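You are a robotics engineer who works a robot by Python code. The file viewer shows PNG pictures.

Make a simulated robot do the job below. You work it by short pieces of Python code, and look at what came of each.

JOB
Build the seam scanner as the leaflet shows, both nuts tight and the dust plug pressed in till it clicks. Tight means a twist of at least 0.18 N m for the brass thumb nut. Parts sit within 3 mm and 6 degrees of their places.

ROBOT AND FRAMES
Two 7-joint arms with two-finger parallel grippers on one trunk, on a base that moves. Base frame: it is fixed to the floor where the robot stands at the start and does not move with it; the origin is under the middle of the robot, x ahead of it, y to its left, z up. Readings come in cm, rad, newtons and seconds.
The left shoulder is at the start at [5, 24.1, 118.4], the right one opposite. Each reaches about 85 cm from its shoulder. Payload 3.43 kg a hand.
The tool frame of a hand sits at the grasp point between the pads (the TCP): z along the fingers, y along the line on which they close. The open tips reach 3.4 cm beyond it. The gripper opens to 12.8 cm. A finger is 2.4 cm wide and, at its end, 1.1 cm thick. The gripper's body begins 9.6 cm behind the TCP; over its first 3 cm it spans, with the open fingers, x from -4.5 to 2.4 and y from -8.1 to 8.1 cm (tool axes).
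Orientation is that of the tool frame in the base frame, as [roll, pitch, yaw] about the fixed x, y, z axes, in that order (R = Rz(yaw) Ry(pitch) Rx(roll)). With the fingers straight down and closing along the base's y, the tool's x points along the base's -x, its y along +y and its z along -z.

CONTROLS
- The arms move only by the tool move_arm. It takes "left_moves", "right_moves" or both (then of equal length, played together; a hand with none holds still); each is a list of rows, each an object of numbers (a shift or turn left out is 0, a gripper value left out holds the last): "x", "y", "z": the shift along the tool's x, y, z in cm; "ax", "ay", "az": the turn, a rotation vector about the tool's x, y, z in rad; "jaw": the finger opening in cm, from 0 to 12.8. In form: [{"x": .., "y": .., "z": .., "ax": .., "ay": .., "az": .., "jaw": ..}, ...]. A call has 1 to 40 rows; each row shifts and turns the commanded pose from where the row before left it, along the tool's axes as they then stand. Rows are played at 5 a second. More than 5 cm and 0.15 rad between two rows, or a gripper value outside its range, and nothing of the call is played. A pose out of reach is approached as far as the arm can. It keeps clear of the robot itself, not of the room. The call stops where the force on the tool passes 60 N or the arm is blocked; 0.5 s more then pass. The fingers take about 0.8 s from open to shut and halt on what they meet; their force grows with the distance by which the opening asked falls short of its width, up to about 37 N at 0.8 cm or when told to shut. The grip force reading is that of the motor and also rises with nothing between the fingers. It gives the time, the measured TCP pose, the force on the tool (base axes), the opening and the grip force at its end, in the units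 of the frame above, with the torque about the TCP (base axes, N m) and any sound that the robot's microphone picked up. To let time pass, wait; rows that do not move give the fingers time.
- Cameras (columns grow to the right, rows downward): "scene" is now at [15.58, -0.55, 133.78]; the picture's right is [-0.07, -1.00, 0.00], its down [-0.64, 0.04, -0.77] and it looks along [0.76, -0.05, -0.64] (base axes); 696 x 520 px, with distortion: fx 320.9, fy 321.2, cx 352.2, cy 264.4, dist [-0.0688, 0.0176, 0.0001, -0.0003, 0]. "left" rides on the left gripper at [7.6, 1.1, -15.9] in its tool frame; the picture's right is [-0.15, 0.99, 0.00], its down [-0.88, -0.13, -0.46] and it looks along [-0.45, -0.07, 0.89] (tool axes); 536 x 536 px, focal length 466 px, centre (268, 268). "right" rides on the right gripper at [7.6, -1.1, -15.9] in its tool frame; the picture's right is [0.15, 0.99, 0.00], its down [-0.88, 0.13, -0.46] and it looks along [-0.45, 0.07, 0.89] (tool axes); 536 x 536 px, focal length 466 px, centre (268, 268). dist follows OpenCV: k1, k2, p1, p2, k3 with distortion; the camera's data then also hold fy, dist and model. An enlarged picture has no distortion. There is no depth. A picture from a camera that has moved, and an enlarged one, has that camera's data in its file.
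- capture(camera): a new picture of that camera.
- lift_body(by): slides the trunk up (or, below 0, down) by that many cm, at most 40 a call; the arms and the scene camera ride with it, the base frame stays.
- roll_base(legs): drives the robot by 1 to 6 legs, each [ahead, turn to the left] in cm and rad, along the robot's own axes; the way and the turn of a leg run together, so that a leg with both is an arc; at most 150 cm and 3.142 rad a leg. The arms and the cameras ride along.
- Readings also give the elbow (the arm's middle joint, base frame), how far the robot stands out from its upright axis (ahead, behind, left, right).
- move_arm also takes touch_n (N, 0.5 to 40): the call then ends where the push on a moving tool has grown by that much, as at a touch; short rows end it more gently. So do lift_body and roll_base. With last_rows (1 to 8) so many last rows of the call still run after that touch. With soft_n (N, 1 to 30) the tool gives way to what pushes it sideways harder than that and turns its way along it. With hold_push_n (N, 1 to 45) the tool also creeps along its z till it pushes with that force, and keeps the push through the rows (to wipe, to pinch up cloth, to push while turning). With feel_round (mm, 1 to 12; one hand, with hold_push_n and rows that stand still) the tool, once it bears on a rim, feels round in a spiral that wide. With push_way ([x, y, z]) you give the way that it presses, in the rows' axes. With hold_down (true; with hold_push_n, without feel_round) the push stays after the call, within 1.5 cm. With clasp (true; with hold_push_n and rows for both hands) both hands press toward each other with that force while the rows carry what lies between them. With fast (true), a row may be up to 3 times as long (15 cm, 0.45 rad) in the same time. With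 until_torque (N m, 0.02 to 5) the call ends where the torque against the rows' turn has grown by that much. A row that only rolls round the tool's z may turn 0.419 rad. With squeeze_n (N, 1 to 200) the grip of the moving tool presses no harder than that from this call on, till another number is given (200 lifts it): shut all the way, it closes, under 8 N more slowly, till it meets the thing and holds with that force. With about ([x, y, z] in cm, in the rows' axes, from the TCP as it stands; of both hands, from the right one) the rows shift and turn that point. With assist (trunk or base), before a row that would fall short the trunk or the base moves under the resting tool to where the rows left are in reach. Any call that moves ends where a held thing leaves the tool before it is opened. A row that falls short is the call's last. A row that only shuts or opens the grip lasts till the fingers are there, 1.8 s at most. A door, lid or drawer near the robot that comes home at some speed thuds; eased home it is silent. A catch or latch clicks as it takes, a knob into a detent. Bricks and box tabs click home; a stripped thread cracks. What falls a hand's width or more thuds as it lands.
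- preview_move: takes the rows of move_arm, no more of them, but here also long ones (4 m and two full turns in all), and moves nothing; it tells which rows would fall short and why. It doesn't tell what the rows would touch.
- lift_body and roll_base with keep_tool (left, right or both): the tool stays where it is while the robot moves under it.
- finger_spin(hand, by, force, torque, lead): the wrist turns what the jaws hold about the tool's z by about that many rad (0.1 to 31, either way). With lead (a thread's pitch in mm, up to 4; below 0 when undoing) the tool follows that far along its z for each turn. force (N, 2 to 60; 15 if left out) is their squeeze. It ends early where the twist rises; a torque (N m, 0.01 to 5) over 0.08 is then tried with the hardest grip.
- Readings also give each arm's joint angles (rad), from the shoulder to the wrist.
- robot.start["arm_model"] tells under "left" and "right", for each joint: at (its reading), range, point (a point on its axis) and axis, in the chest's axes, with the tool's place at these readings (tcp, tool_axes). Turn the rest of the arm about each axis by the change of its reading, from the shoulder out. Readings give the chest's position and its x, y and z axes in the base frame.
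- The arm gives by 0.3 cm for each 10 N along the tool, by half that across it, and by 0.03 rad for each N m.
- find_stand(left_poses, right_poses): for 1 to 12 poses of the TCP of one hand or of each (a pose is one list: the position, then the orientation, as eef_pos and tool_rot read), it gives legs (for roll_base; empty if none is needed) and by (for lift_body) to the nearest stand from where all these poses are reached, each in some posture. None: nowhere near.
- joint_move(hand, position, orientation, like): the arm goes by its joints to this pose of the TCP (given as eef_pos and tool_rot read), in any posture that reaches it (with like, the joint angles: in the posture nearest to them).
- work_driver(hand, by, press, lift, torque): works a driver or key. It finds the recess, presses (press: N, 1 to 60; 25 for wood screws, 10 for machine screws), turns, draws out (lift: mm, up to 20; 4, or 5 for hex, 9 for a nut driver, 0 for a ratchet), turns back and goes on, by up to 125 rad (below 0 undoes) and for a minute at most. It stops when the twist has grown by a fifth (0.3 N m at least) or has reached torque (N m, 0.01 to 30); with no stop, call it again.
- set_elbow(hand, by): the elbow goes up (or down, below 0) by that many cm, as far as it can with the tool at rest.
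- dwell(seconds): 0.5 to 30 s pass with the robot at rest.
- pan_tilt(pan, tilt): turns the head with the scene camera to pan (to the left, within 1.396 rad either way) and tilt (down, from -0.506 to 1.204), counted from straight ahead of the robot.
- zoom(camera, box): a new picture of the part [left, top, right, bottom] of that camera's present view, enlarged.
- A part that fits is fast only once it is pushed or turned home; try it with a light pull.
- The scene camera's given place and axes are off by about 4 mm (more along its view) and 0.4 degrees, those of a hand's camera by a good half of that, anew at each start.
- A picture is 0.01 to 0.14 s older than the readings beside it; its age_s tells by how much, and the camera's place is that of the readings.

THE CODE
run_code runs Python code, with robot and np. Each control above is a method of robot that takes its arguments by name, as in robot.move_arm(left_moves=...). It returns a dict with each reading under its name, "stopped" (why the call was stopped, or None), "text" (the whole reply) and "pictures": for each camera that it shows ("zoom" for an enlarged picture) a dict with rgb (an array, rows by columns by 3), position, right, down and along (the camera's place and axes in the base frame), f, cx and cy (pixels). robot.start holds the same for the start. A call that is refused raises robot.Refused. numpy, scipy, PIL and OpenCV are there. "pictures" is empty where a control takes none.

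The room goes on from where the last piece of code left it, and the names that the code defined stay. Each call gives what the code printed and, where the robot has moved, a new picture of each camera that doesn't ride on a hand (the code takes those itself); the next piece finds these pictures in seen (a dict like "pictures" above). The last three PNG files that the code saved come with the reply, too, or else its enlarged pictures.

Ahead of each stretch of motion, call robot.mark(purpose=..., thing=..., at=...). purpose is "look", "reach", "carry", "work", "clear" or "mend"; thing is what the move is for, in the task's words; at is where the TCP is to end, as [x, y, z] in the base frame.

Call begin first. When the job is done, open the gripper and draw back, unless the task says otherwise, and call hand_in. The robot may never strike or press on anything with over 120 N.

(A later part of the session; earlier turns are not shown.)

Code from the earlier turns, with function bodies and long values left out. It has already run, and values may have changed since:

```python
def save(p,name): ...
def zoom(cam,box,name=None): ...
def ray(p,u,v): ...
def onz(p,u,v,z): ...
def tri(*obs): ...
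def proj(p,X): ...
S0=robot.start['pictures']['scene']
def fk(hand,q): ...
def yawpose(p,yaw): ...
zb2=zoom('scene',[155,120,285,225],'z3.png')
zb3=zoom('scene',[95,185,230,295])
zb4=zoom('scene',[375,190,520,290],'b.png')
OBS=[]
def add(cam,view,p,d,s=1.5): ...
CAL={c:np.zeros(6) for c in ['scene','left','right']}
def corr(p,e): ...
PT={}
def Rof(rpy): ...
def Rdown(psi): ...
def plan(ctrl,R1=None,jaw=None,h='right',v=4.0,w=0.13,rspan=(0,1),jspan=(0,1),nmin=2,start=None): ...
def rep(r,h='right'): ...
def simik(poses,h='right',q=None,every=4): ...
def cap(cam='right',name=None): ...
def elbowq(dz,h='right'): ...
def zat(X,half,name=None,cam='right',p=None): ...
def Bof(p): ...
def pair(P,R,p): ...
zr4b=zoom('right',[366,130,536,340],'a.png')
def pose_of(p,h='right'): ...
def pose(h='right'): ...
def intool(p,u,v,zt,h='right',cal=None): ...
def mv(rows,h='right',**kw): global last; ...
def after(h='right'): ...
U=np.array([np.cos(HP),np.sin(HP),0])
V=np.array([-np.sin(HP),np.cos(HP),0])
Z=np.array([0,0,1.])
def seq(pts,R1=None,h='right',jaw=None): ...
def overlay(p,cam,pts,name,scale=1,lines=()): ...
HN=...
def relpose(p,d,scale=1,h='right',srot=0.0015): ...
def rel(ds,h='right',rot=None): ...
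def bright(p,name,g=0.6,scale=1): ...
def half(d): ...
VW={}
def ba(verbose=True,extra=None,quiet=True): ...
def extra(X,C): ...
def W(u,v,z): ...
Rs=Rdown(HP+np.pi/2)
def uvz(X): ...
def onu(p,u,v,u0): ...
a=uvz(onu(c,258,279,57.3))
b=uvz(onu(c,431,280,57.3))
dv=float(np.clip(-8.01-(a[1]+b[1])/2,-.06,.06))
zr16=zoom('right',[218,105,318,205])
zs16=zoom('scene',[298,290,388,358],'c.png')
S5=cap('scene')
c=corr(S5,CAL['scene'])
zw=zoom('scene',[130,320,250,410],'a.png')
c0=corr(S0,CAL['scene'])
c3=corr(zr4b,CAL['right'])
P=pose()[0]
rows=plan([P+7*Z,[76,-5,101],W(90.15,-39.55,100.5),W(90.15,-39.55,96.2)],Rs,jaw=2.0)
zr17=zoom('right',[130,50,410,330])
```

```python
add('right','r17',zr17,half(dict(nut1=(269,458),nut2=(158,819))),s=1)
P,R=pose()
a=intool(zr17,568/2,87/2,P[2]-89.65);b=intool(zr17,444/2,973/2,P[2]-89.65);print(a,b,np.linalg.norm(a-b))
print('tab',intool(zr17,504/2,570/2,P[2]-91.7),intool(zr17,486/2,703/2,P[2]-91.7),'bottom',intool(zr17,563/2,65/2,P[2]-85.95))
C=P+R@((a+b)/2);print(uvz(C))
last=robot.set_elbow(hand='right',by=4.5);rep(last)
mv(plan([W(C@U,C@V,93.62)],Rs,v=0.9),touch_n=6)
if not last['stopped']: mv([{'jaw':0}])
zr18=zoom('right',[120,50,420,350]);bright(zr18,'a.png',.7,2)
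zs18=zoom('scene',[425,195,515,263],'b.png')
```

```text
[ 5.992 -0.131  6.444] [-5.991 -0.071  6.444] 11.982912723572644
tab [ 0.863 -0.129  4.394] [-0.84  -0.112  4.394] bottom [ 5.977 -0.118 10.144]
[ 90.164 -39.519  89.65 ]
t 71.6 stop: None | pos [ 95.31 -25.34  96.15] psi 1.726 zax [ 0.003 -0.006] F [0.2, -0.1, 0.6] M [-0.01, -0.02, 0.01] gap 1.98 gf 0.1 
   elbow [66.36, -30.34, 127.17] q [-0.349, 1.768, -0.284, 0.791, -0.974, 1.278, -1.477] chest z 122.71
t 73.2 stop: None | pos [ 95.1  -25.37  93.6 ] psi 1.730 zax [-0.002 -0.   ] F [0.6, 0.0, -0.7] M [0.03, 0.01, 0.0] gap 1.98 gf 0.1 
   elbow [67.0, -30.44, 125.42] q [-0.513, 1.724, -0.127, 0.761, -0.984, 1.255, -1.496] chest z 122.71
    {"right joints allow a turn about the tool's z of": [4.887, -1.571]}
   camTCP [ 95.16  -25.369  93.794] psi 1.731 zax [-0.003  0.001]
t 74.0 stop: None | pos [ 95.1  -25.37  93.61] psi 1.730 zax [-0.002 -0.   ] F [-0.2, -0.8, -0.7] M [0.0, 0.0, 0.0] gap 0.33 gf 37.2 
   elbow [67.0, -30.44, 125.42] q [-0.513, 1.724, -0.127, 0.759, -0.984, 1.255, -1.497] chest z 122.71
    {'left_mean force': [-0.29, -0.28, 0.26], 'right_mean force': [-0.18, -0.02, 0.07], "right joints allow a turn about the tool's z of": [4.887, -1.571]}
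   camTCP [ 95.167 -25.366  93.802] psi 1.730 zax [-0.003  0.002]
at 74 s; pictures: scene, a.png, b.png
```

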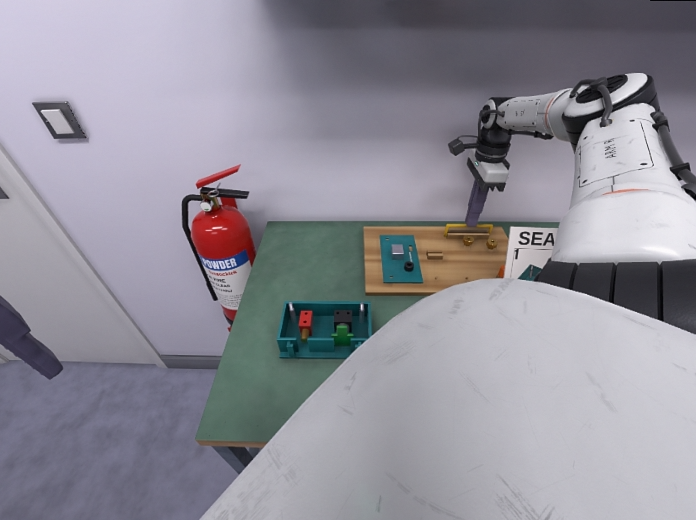

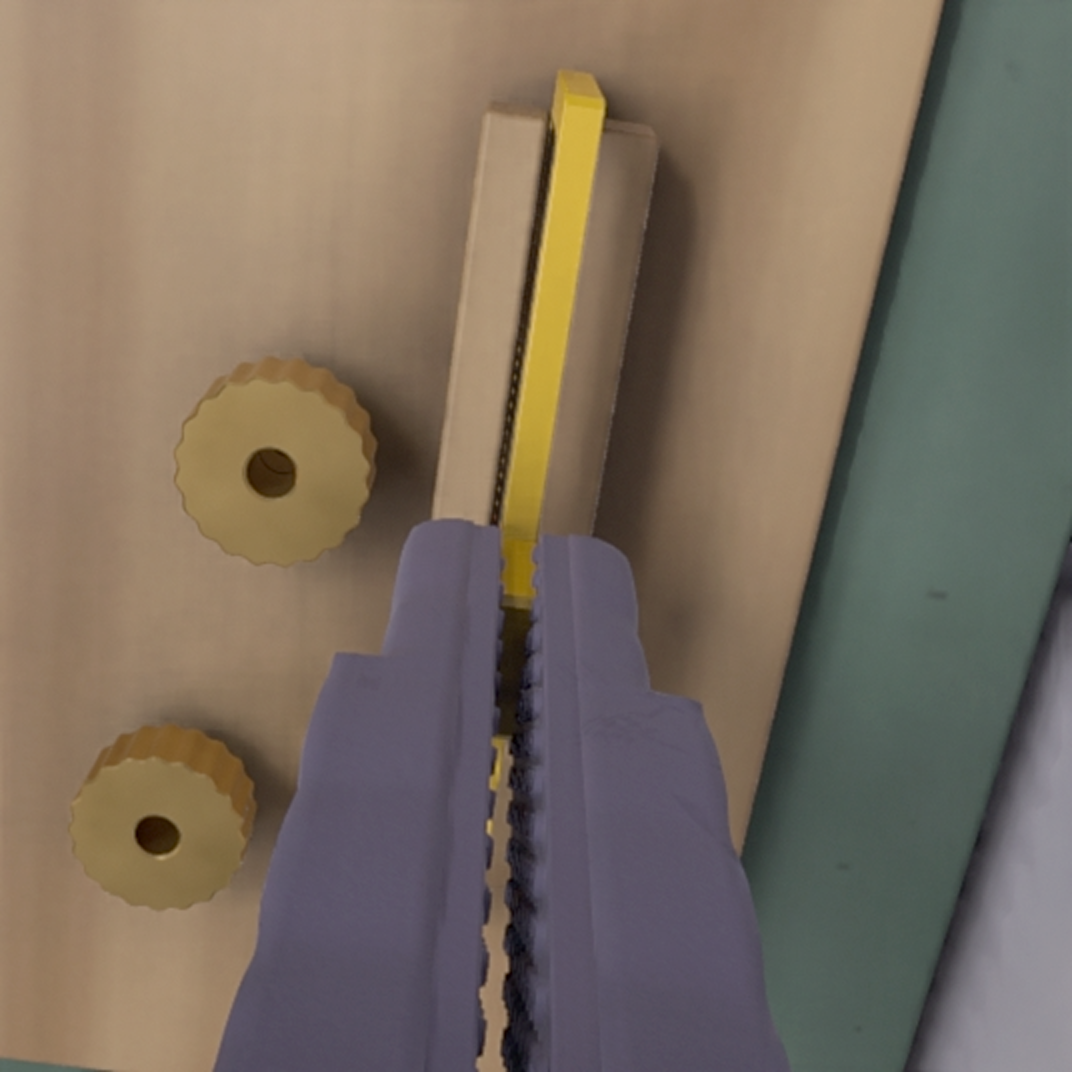

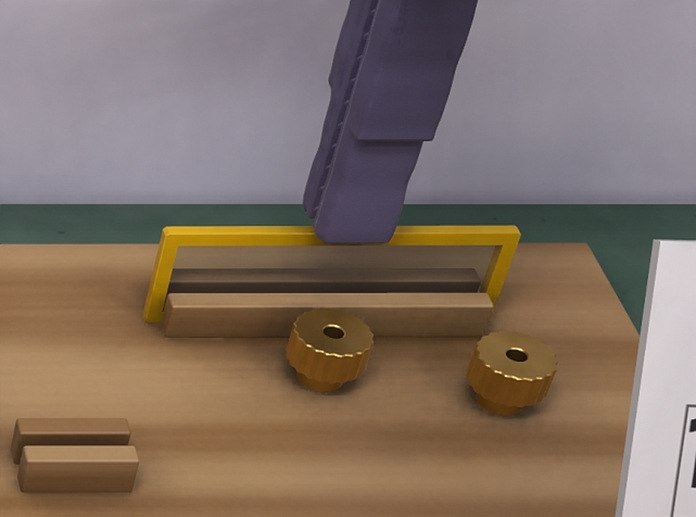

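```python
add('right','r18',zr18,half(dict(nut1=(272,473),nut2=(158,836))),s=1)
print('bottom',intool(zr18,575/2,71/2,7.75),'shoulder',intool(zr18,585/2,97/2,4.05))
robot.mark(purpose='carry',thing='yellow window',at=list(W(55.73,-4.84,93.15)))
P=pose()[0]
rows=plan([P+3.5*Z,[P[0],P[1],100.5],[76,-6,103],W(55.75,-4.84,103),W(55.75,-4.84,100),W(55.75,-4.84,97.8)],Rs);simik(plan.poses)
mv(rows)
p=cap('right');overlay(p,'right',[PT[n] for n in HN+['yLf','yLs','yRf','yRs']],'a.png',2)
zr19=zoom('right',[205,30,355,180]);bright(zr19,'b.png',.7,2)
zs19=zoom('scene',[272,295,372,370],'c.png')
```

```text
bottom [6.033 0.012 7.75 ] shoulder [6.04  0.026 4.05 ]
0 [ 95.2 -25.4  95.1] [-0.35  1.74 -0.26  0.79 -1.    1.28 -1.48] elb [ 66.7 -30.8 126.4] err 0.0000
4 [ 88.  -18.2 101.4] [ 0.06  2.03 -0.65  1.33 -0.94  1.18 -1.16] elb [ 63.5 -32.1 135.3] err 0.0000
8 [ 76.4  -7.6 102.7] [-0.03  2.21 -0.45  1.81 -0.96  1.04 -0.69] elb [ 61.5 -29.5 140.5] err 0.0000
12 [ 62.8   0.4 103. ] [-0.22  2.42 -0.11  2.14 -0.93  0.88 -0.23] elb [ 59.4 -23.3 144.8] err 0.0000
16 [55.8  3.8 97.8] [-0.5   2.57  0.09  2.24 -1.04  0.65  0.11] elb [ 59.  -15.  144.7] err 0.0001
t 77.8 stop: None | pos [55.81  3.8  97.58] psi 1.723 zax [-0.005 -0.002] F [0.1, -0.1, -0.7] M [0.01, -0.01, 0.04] gap 0.33 gf 36.9 
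   elbow [63.39, -18.32, 140.15] q [-0.559, 2.334, 0.248, 2.238, -1.25, 0.864, 0.25] chest z 122.7
    {"right joints allow a turn about the tool's z of": [2.793, -3.316]}
   camTCP [55.72   3.874 97.628] psi 1.722 zax [-0.005  0.   ]
at 78 s; pictures: scene, a.png, b.png, c.png
```

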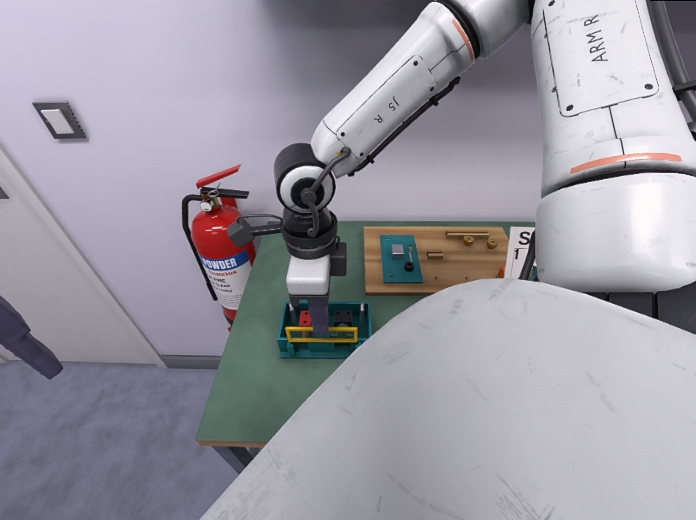

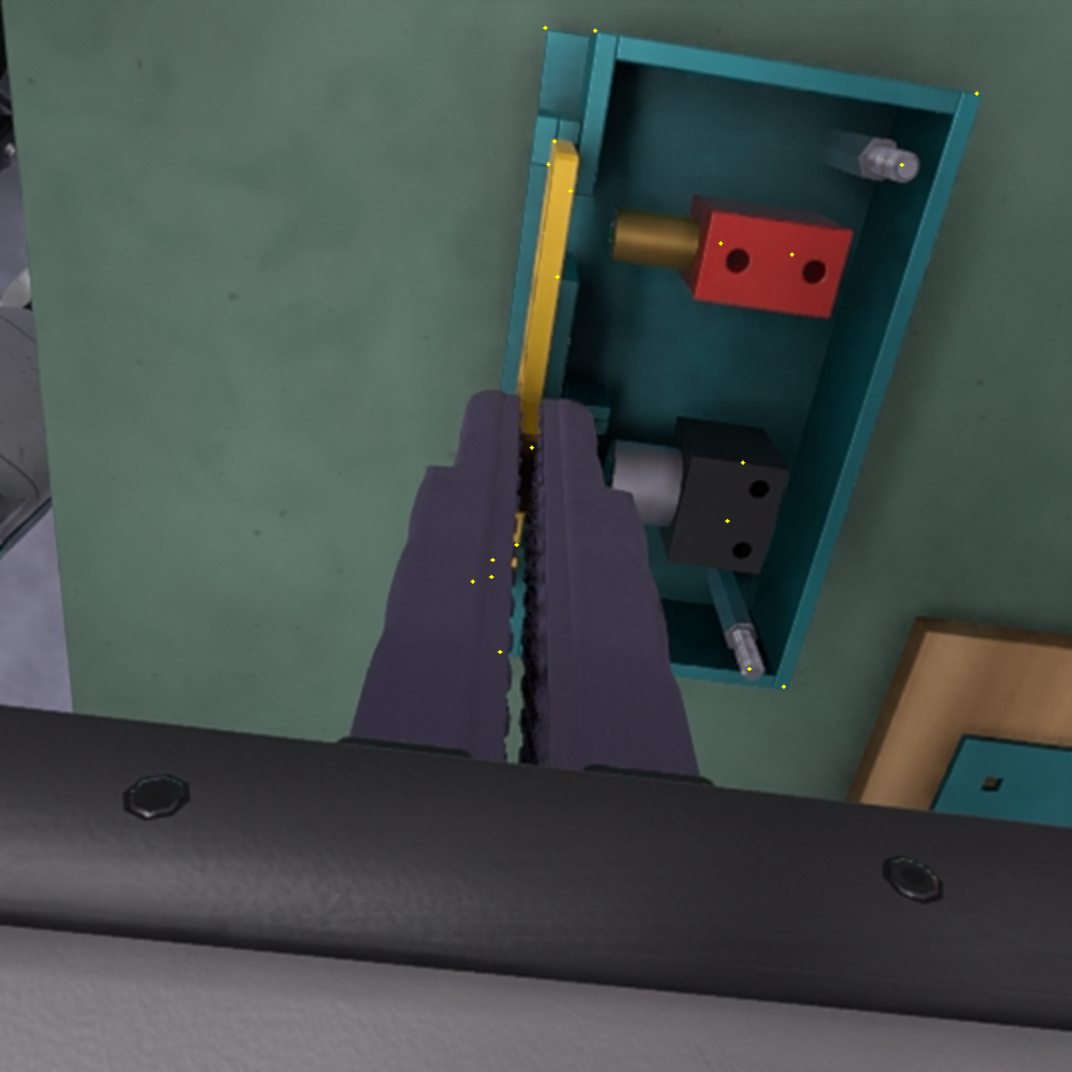

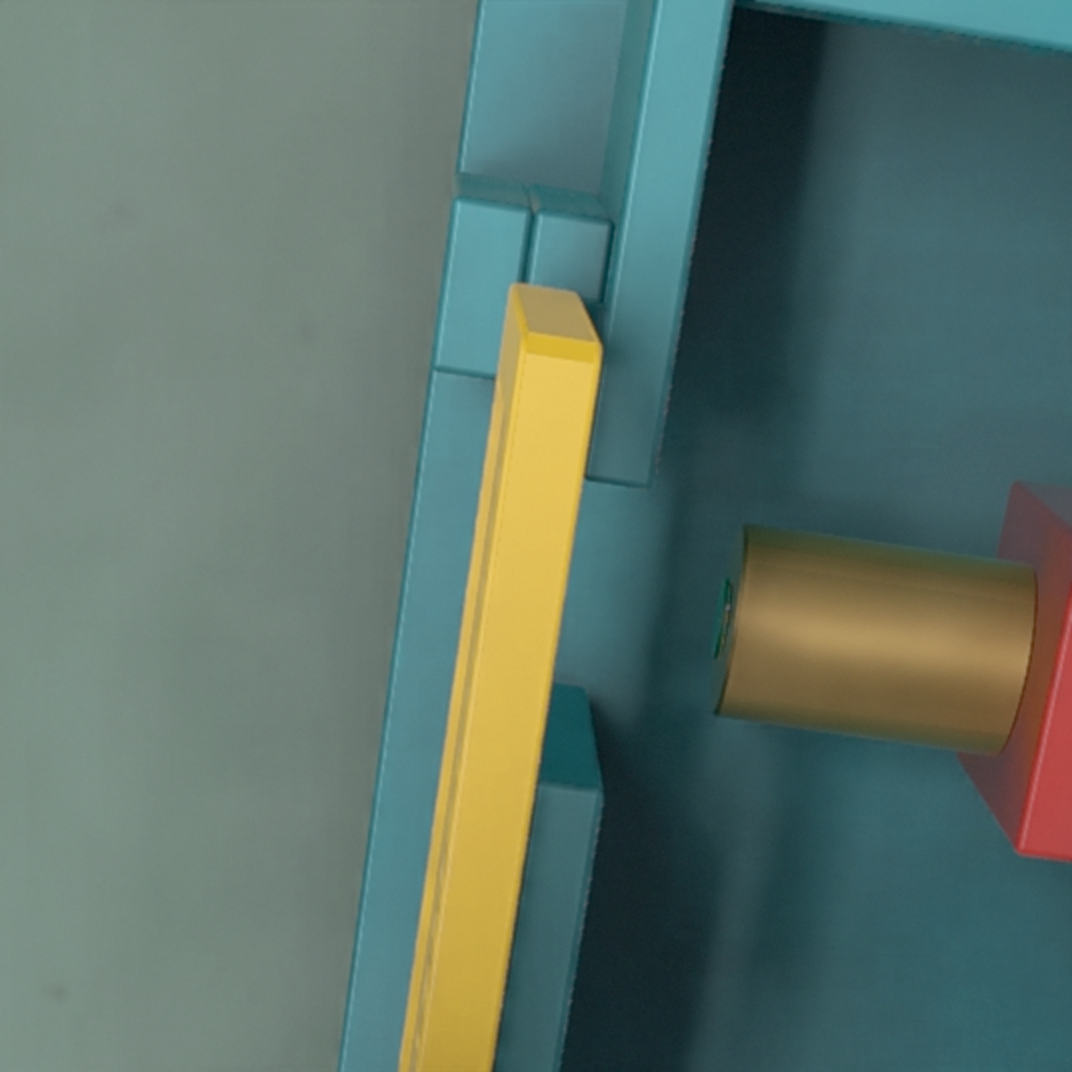

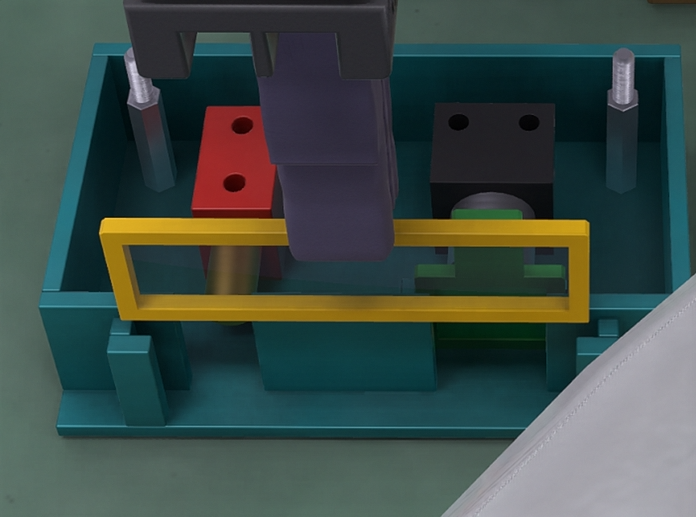

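```python
P,R=pose();c=corr(zr19,CAL['right'])
s0=uvz(onz(c,526,285,89.06)) if False else None
f=lambda u,v,z: uvz(onz(c,(u+.5)/2,(v+.5)/2,z))
print('lip face',f(527,250,89.06),'wall face',f(607,260,89.41),'spacer inner',f(592,301,89.06),'wall inner',f(651,486,89.41),f(603,791,89.41),f(566,1060,89.41))
t=intool(zr19,543/2-.25,286/2-.25,7.72);print('frame end',t,uvz(P+R@t),'other',uvz(P+R@[t[0]-12,0,7.72]))
c=corr(zs19,CAL['scene'])
print('frame',uvz(onu(c,120,320,55.4)),uvz(onu(c,590,323,55.4)),uvz(onu(c,99,232,55.4)),uvz(onu(c,590,234,55.4)))
print('spacers',uvz(onu(c,131,333,55.45)),uvz(onu(c,598,336,55.45)),'lips',uvz(onu(c,149,351,54.93)),uvz(onu(c,577,353,54.93)))
P2,R2=relpose(p,dict(studL=(902,167),studR=(751,671),wallBL=(979,95),wallBR=(786,690),baseFL=(547,31),wallFL=(597,34)),scale=2)
print(uvz(P2+R2@t),uvz(P2+R2@[t[0]-12,0,7.72]))
```

```text
lip face [55.532  1.472 89.06 ] wall face [56.053  1.507 89.41 ] spacer inner [56.011  1.223 89.06 ] wall inner [56.577  0.16  89.41 ] [56.585 -1.896 89.41 ] [56.631 -3.85  89.41 ]
frame end [6.037 0.004 7.72 ] [55.644  1.325 89.914] other [ 55.601 -10.675  89.903]
frame [55.4    1.399 89.851] [ 55.4   -10.656  89.759] [55.4    1.369 93.665] [ 55.4   -10.638  93.617]
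spacers [55.45   1.217 89.18 ] [ 55.45  -10.867  89.086] lips [54.93   0.68  89.158] [ 54.93  -10.323  89.109]
relpose [55.656  3.921 97.587] d [-0.064  0.048 -0.042] psi 1.721 zax [-0.005  0.001] rms 0.39
[55.59   1.386 89.875] [ 55.537 -10.613  89.858]
at 78 s; pictures: none, as the robot has not moved
```

```python
mv(rel([.115*U-.18*V-.15*Z,-.15*Z],rot=[0,-.004,.0015]))
zr20=zoom('right',[205,30,355,180]);bright(zr20,'b.png',.7,2)
zs20=zoom('scene',[272,295,372,370]);bright(zs20,'c.png',.8,2)
```

```text
t 78.6 stop: None | pos [55.93  3.68 97.31] psi 1.720 zax [0.    0.003] F [-0.2, -0.8, -0.2] M [0.03, 0.04, 0.02] gap 0.33 gf 36.9 
   elbow [63.0, -18.01, 139.98] q [-0.56, 2.335, 0.237, 2.243, -1.269, 0.853, 0.26] chest z 122.7
    {"right joints allow a turn about the tool's z of": [2.793, -3.316]}
   camTCP [55.915  3.74  97.301] psi 1.721 zax [0.004 0.004]
at 79 s; pictures: scene, b.png, c.png
```

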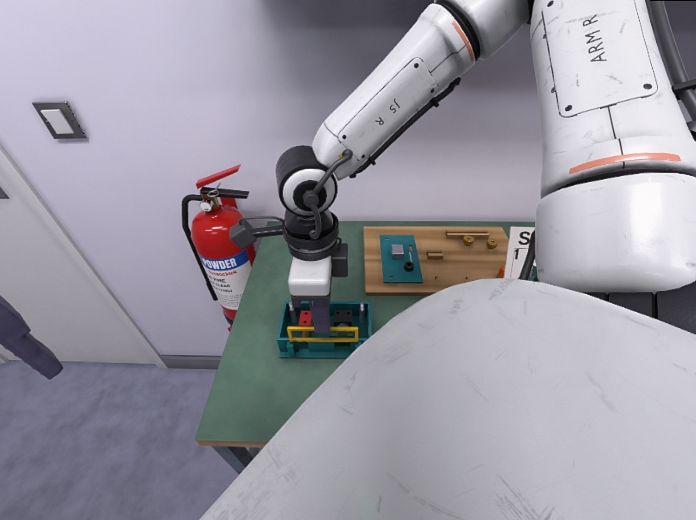

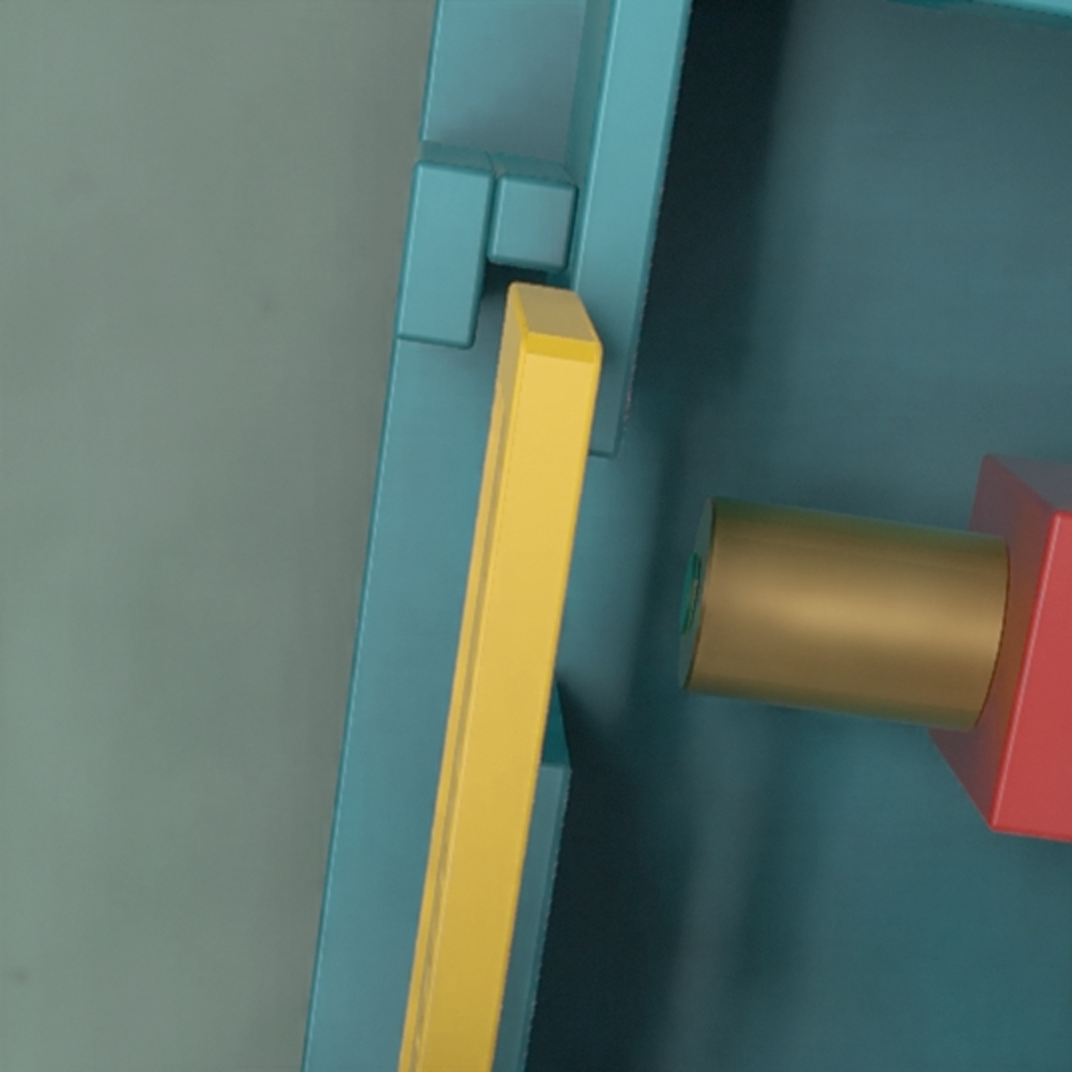

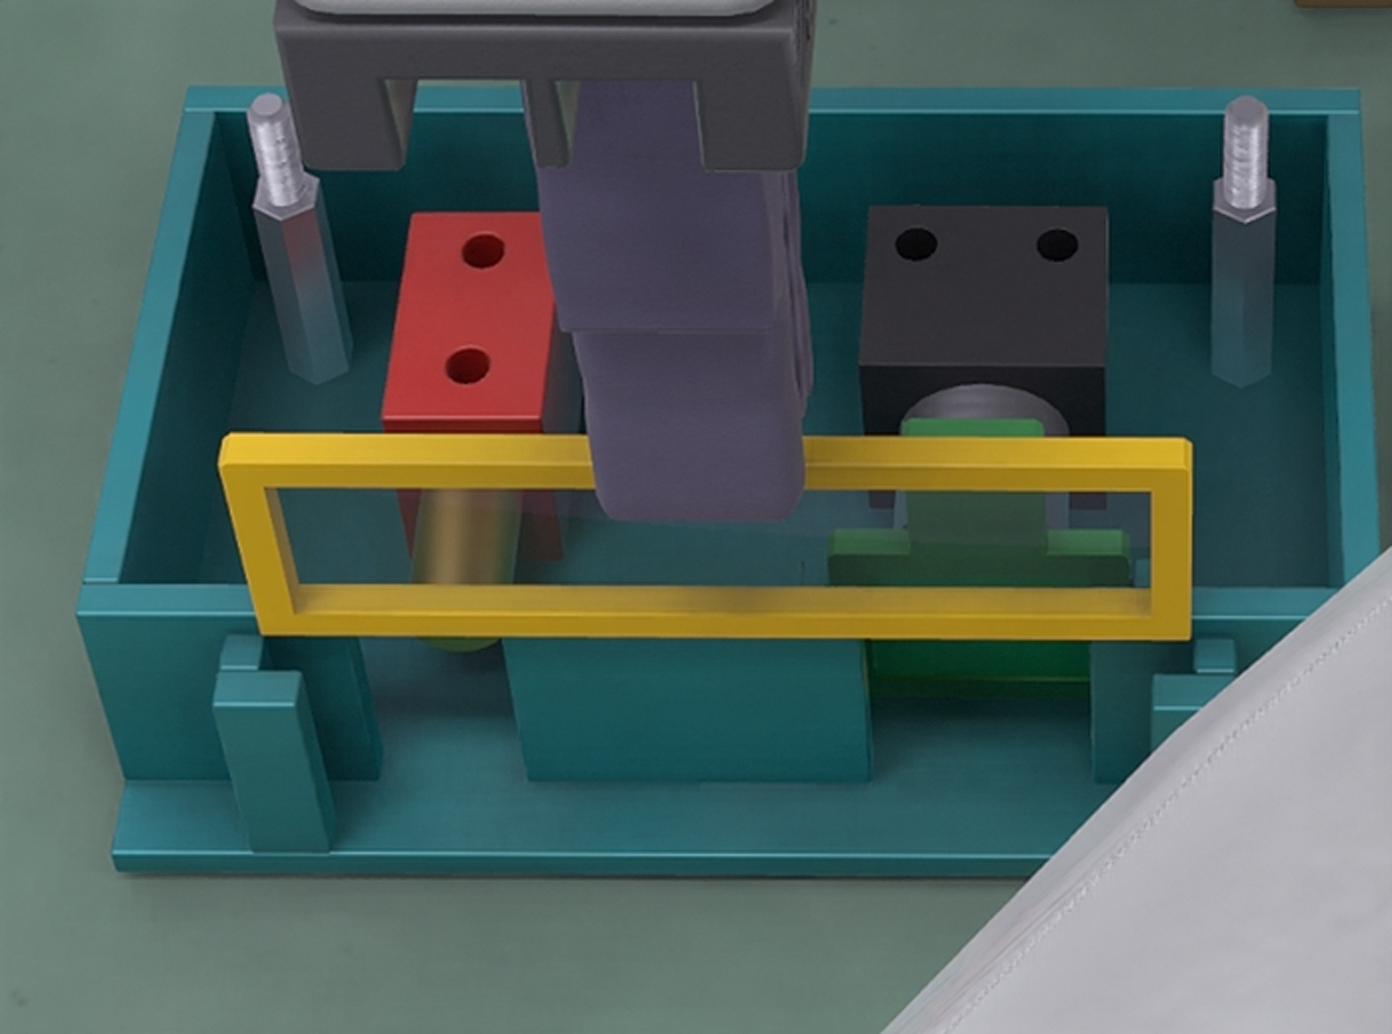

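```python
mv(rel([-.09*U,-.1*Z,-.2*Z],rot=[0,0,.001]),touch_n=4)
zr20=zoom('right',[205,30,355,180]);bright(zr20,'b.png',.7,2)
zs20=zoom('scene',[272,295,372,370]);bright(zs20,'c.png',.8,2)
```

```text
t 79.7 stop: None | pos [55.98  3.59 97.09] psi 1.725 zax [0.002 0.002] F [0.1, 0.0, -0.8] M [-0.01, 0.0, -0.03] gap 0.33 gf 37.6 
   elbow [63.33, -17.77, 140.2] q [-0.567, 2.337, 0.236, 2.241, -1.274, 0.848, 0.264] chest z 122.7
    {"right joints allow a turn about the tool's z of": [2.793, -3.316]}
   camTCP [55.872  3.778 97.03 ] psi 1.720 zax [0.001 0.004]
at 80 s; pictures: scene, b.png, c.png
```

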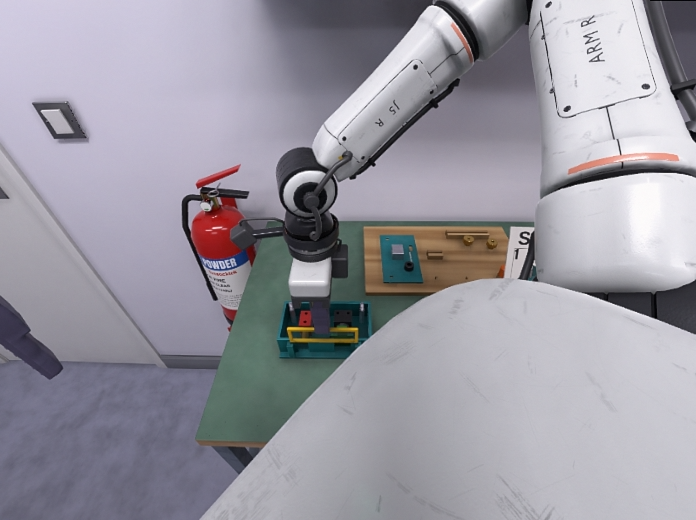

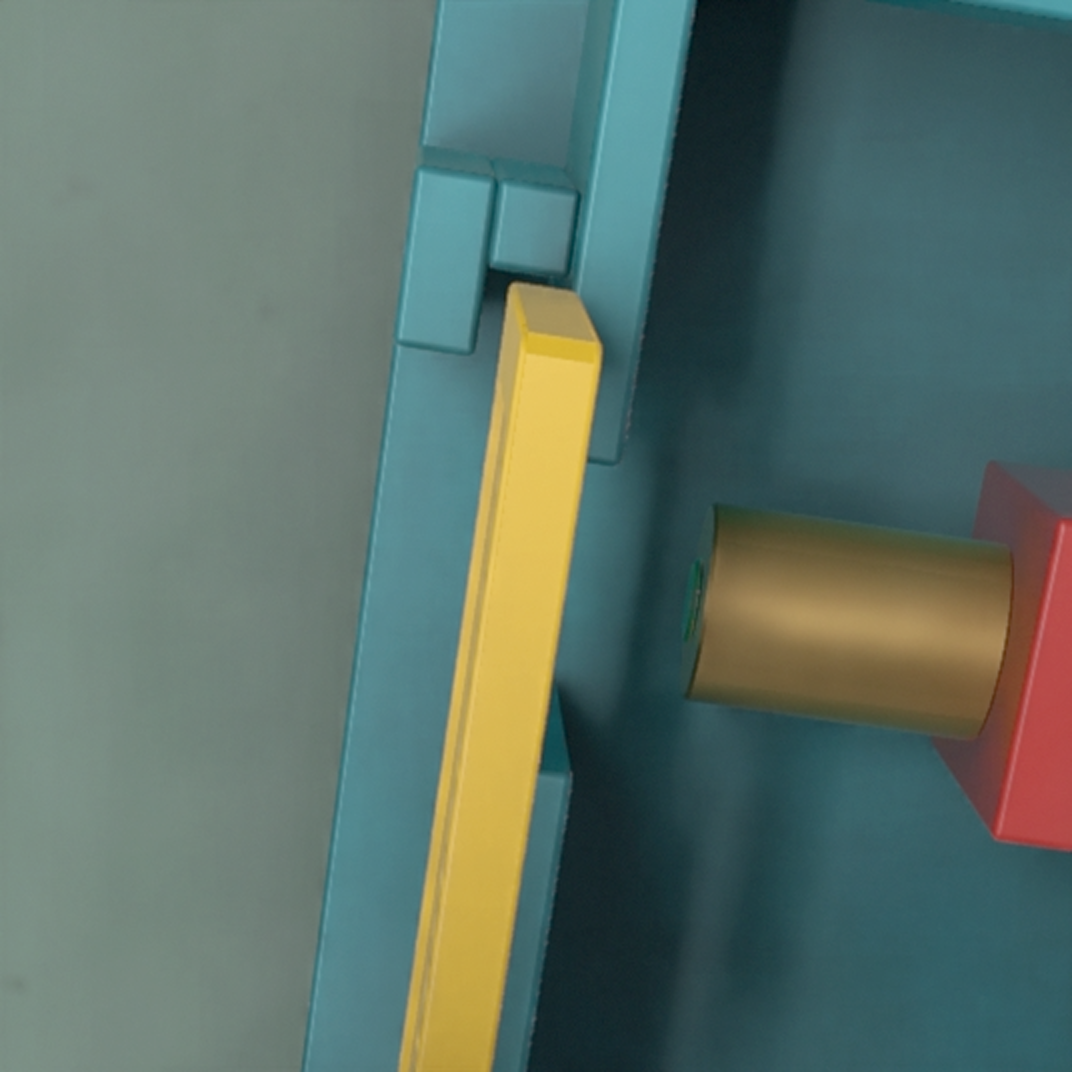

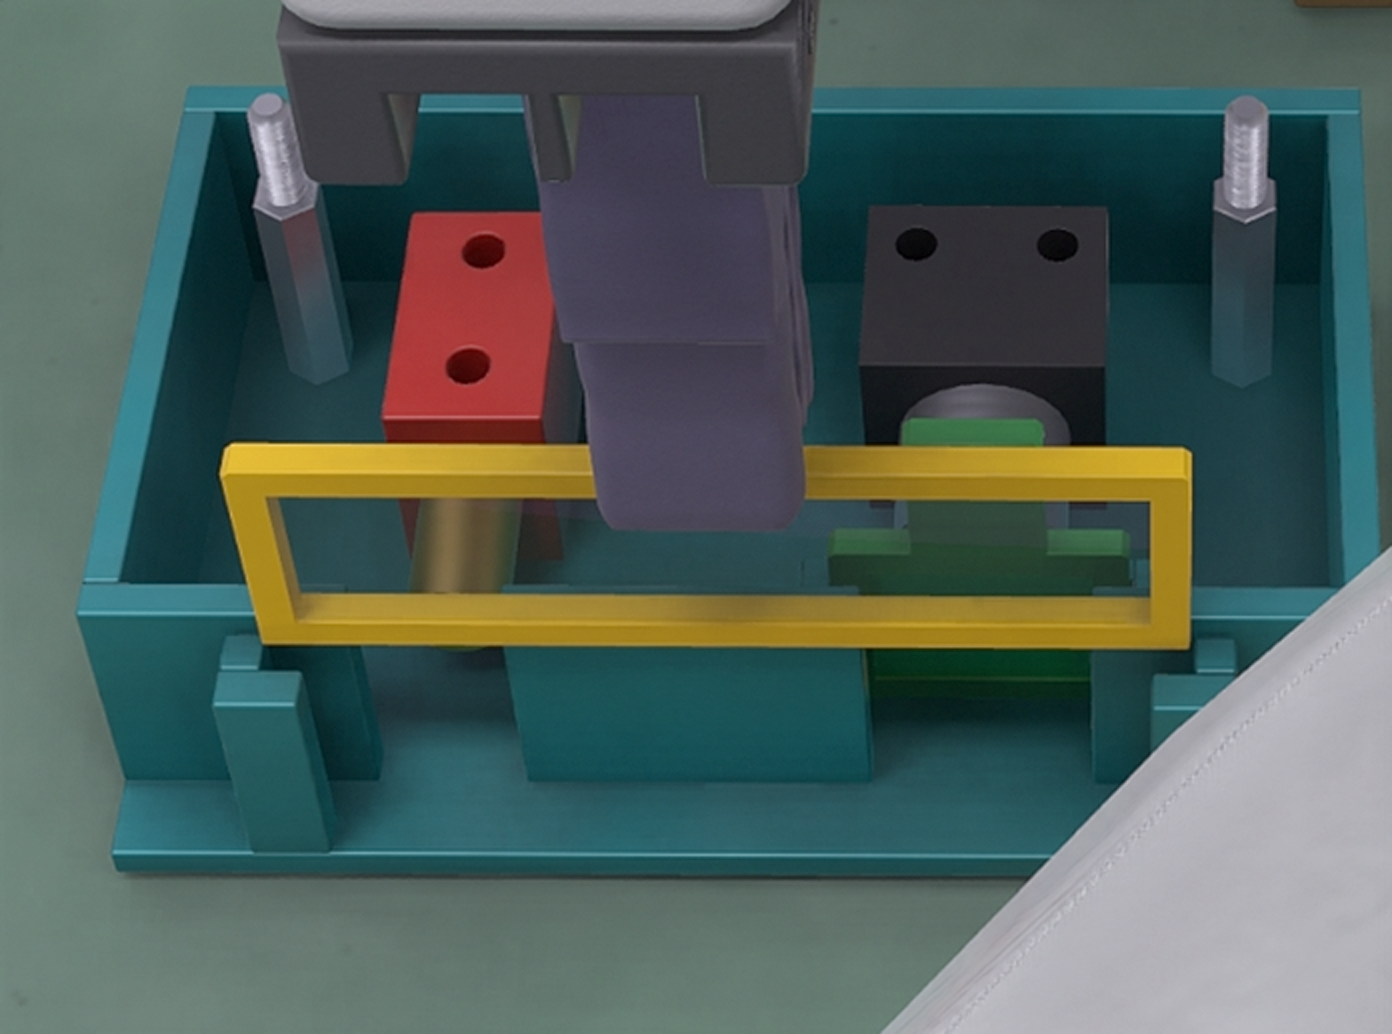

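```python
mv(rel([-.08*U,-.1*Z,-.15*Z,-.2*Z,-.25*Z,-.4*Z,-.5*Z,-.5*Z,-.5*Z,-.5*Z,-.35*Z,-.25*Z,-.2*Z,-.15*Z,-.1*Z,-.1*Z]),touch_n=5)
zr20=zoom('right',[205,30,355,180]);bright(zr20,'b.png',.7,1)
zs20=zoom('scene',[272,295,372,370]);bright(zs20,'c.png',.8,1)
```

```text
t 83.2 stop: stopped in row 15 (right hand): the force on the tool changed by as much as was asked; the commanded pose now lies on the row's line, as far along as the tool got | pos [55.94  3.58 93.18] psi 1.731 zax [ 0.004 -0.001] F [-0.3, 0.2, 1.1] M [0.08, 0.0, 0.04] gap 0.33 gf 37.4 
   elbow [64.64, -16.52, 137.59] q [-0.719, 2.32, 0.271, 2.225, -1.421, 0.799, 0.351] chest z 122.68
    {"right joints allow a turn about the tool's z of": [2.618, -3.316], 'stopped in row 15 (right hand)': "the force on the tool changed by as much as was asked; the commanded pose now lies on the row's line, as far along as the tool got"}
   camTCP [55.892  3.662 93.22 ] psi 1.730 zax [ 0.005 -0.001]
at 83 s; pictures: scene, b.png, c.png
```

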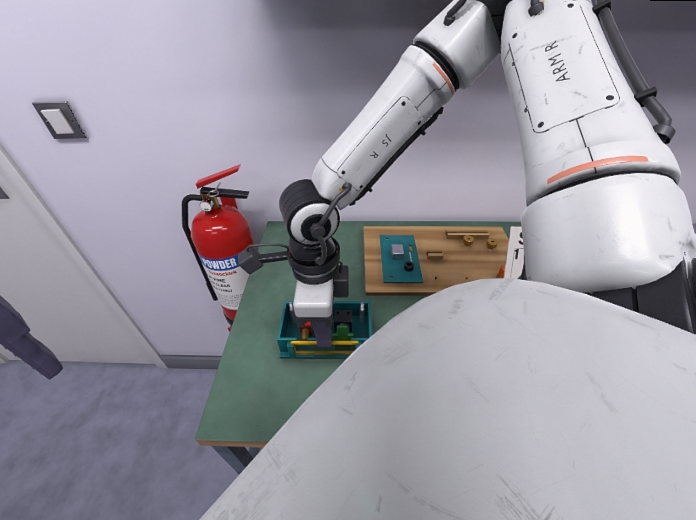

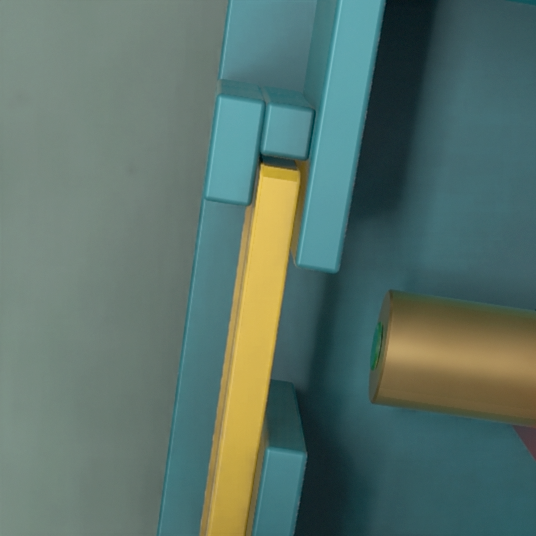

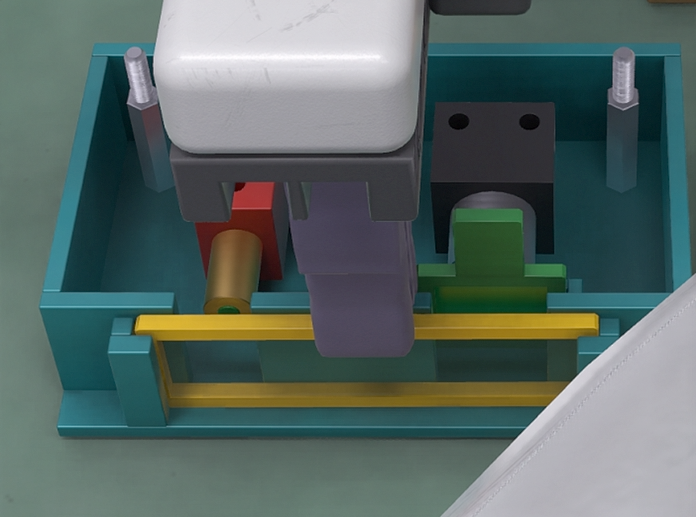

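```python
add('scene','s4',zb4,dict(kBL=(86,215),kBR=(139,215),kFR=(142,257),kFL=(85,257),lh1=(63,192),lh2=(83,367)))
add('scene','s3',zb3,dict(kBL=(161,259),kBR=(225,233),kFR=(247,276),kFL=(183,305),lh1=(143,240),lh2=(233,424)))
add('scene','s2',zb2,dict(kBL=(152,304),kBR=(204,283),kFR=(229,314),kFL=(177,336),lh1=(123,300),lh2=(226,432)))
for n in ['kBL','kBR','kFR','kFL','lh1','lh2']:
    X,e=tri(*[(corr(o[2],CAL['scene']+VW[o[1]]),o[4]+.5,o[5]+.5) for o in OBS if o[3]==n]);PT[n]=X;print(n,uvz(X),e)
K=np.mean([PT[n] for n in ['kBL','kBR','kFR','kFL']],0);K[2]=0
P=pose()[0]
robot.mark(purpose='clear',thing='yellow window',at=list(P+3.2*Z))
mv([{'jaw':1.5}]+rel([[0,0,.6],[0,0,1.2],[0,0,1.4]]))
robot.mark(purpose='reach',thing='lid',at=list(K+89.95*Z))
Rl=Rdown(0.144+np.pi/2)
mv(plan([P+6*Z,K+99.5*Z,K+93.3*Z],Rl,jaw=4.4,jspan=(.1,.6)))
p=cap('right');pr21=p;bright(p,'a.png',.8,2);zr21=zoom('right',[60,60,480,480]);
zh21=zoom('scene',[268,285,384,372],'c.png')
```

```text
kBL [ 83.88  -19.213  88.323] [0.029, 0.018, 0.028]
kBR [ 83.586 -21.79   88.497] [0.033, 0.033, 0.034]
kFR [ 80.559 -21.692  88.307] [0.056, 0.037, 0.061]
kFL [ 80.974 -19.088  87.996] [0.129, 0.036, 0.124]
lh1 [ 88.554 -18.581  86.302] [0.017, 0.006, 0.019]
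lh2 [ 74.876 -18.478  86.386] [0.031, 0.028, 0.046]
t 84.8 stop: None | pos [55.87  3.46 96.36] psi 1.731 zax [ 0.004 -0.001] F [0.7, -0.7, -0.2] M [0.0, -0.01, 0.02] gap 1.56 gf 0.0 
   elbow [64.15, -18.4, 138.96] q [-0.604, 2.288, 0.272, 2.246, -1.33, 0.887, 0.29] chest z 122.68
    {"right joints allow a turn about the tool's z of": [2.793, -3.316]}
   camTCP [55.786  3.524 96.501] psi 1.730 zax [0.003 0.002]
t 87.4 stop: None | pos [84.5  -7.58 93.19] psi 1.716 zax [ 0.001 -0.004] F [1.0, 0.1, -0.2] M [-0.09, 0.0, -0.01] gap 4.42 gf 0.0 
   elbow [67.2, -29.12, 128.38] q [-0.469, 1.805, 0.021, 1.421, -1.276, 1.164, -0.759] chest z 122.68
    {"right joints allow a turn about the tool's z of": [4.538, -2.269]}
   camTCP [84.395 -7.569 93.302] psi 1.717 zax [ 0.002 -0.003]
at 87 s; pictures: scene, a.png, c.png
```

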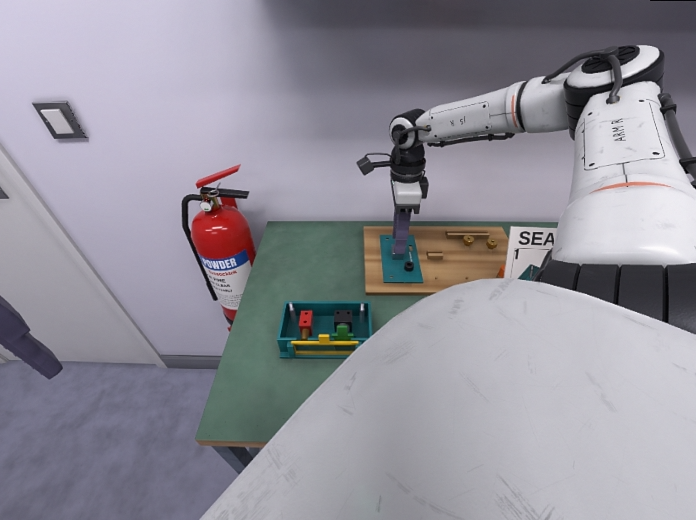

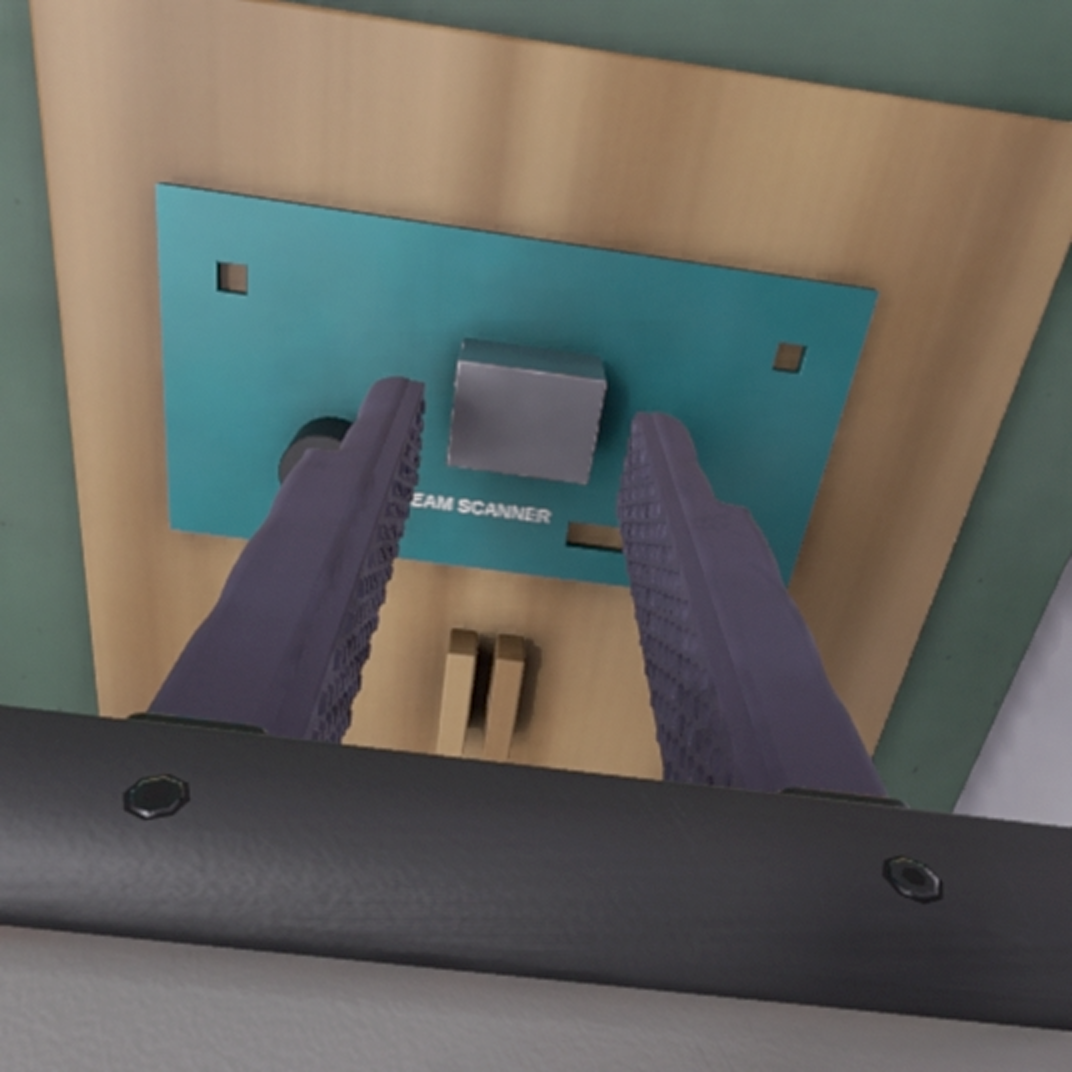

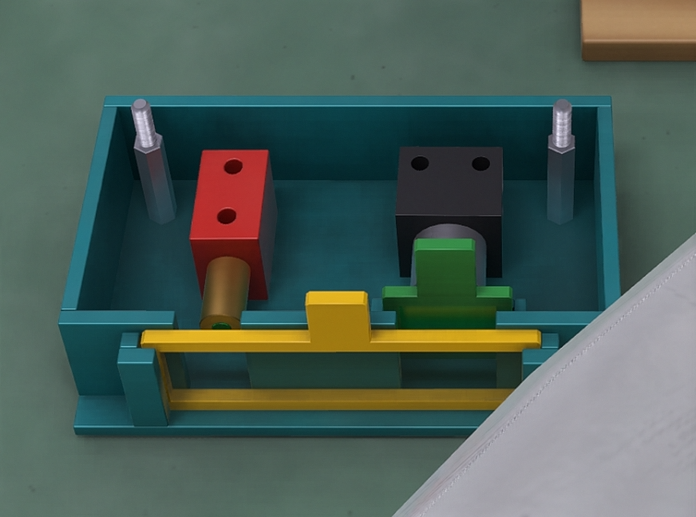

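```python
P,R=pose()
k=[intool(pr21,u/2-.25,v/2-.25,P[2]-88.25) for u,v in [(457,361),(606,379),(587,483),(447,465)]];print(np.array(k))
l=[intool(pr21,u/2-.25,v/2-.25,P[2]-86.23) for u,v in [(156,184),(877,291),(171,528),(232.5,278),(788,358),(568,521),(566,545)]];print(np.array(l))
d=R@(l[1]-l[0]);psi=np.arctan2(d[1],d[0])+np.pi/2;print(psi)
C=P+R@np.mean(k,0);C[2]=0
mv(plan([C+89.95*Z],Rdown(psi),v=0.9),touch_n=6)
if not last['stopped']: mv([{'jaw':0}])
p=cap('right');pr22=p;bright(p,'a.png',.8,2)
```

```text
[[ 1.289 -1.717  5.052]
 [ 1.361  1.71   5.052]
 [-1.272  1.721  5.052]
 [-1.291 -1.683  5.052]]
[[ 3.813 -9.07   7.072]
 [ 3.854  8.035  7.072]
 [-5.096 -9.015  7.072]
 [ 1.922 -7.341  7.072]
 [ 1.937  6.353  7.072]
 [-3.326  1.652  7.072]
 [-4.061  1.716  7.072]]
1.7197990554761293
t 89.2 stop: None | pos [84.51 -7.69 89.98] psi 1.716 zax [ 0.002 -0.003] F [0.5, -0.7, 4.4] M [-0.01, 0.09, 0.02] gap 4.41 gf 0.0 
   elbow [67.61, -27.73, 127.66] q [-0.672, 1.826, 0.108, 1.386, -1.232, 1.059, -0.778] chest z 122.6
    {"right joints allow a turn about the tool's z of": [4.712, -2.269]}
   camTCP [84.438 -7.623 90.02 ] psi 1.715 zax [ 0.001 -0.002]
t 90.1 stop: None | pos [84.56 -7.63 89.92] psi 1.718 zax [-0.001 -0.003] F [0.5, -0.4, 4.9] M [-0.04, -0.01, 0.05] gap 3.32 gf 37.3 
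   elbow [67.23, -27.88, 127.73] q [-0.674, 1.826, 0.112, 1.384, -1.229, 1.059, -0.782] chest z 122.59
    {'left_mean force': [-0.1, 0.04, 0.22], 'right_mean force': [-0.28, -0.51, 4.54], "right joints allow a turn about the tool's z of": [4.712, -2.269]}
   camTCP [84.502 -7.545 90.032] psi 1.715 zax [ 0.001 -0.001]
at 90 s; pictures: scene, a.png
```

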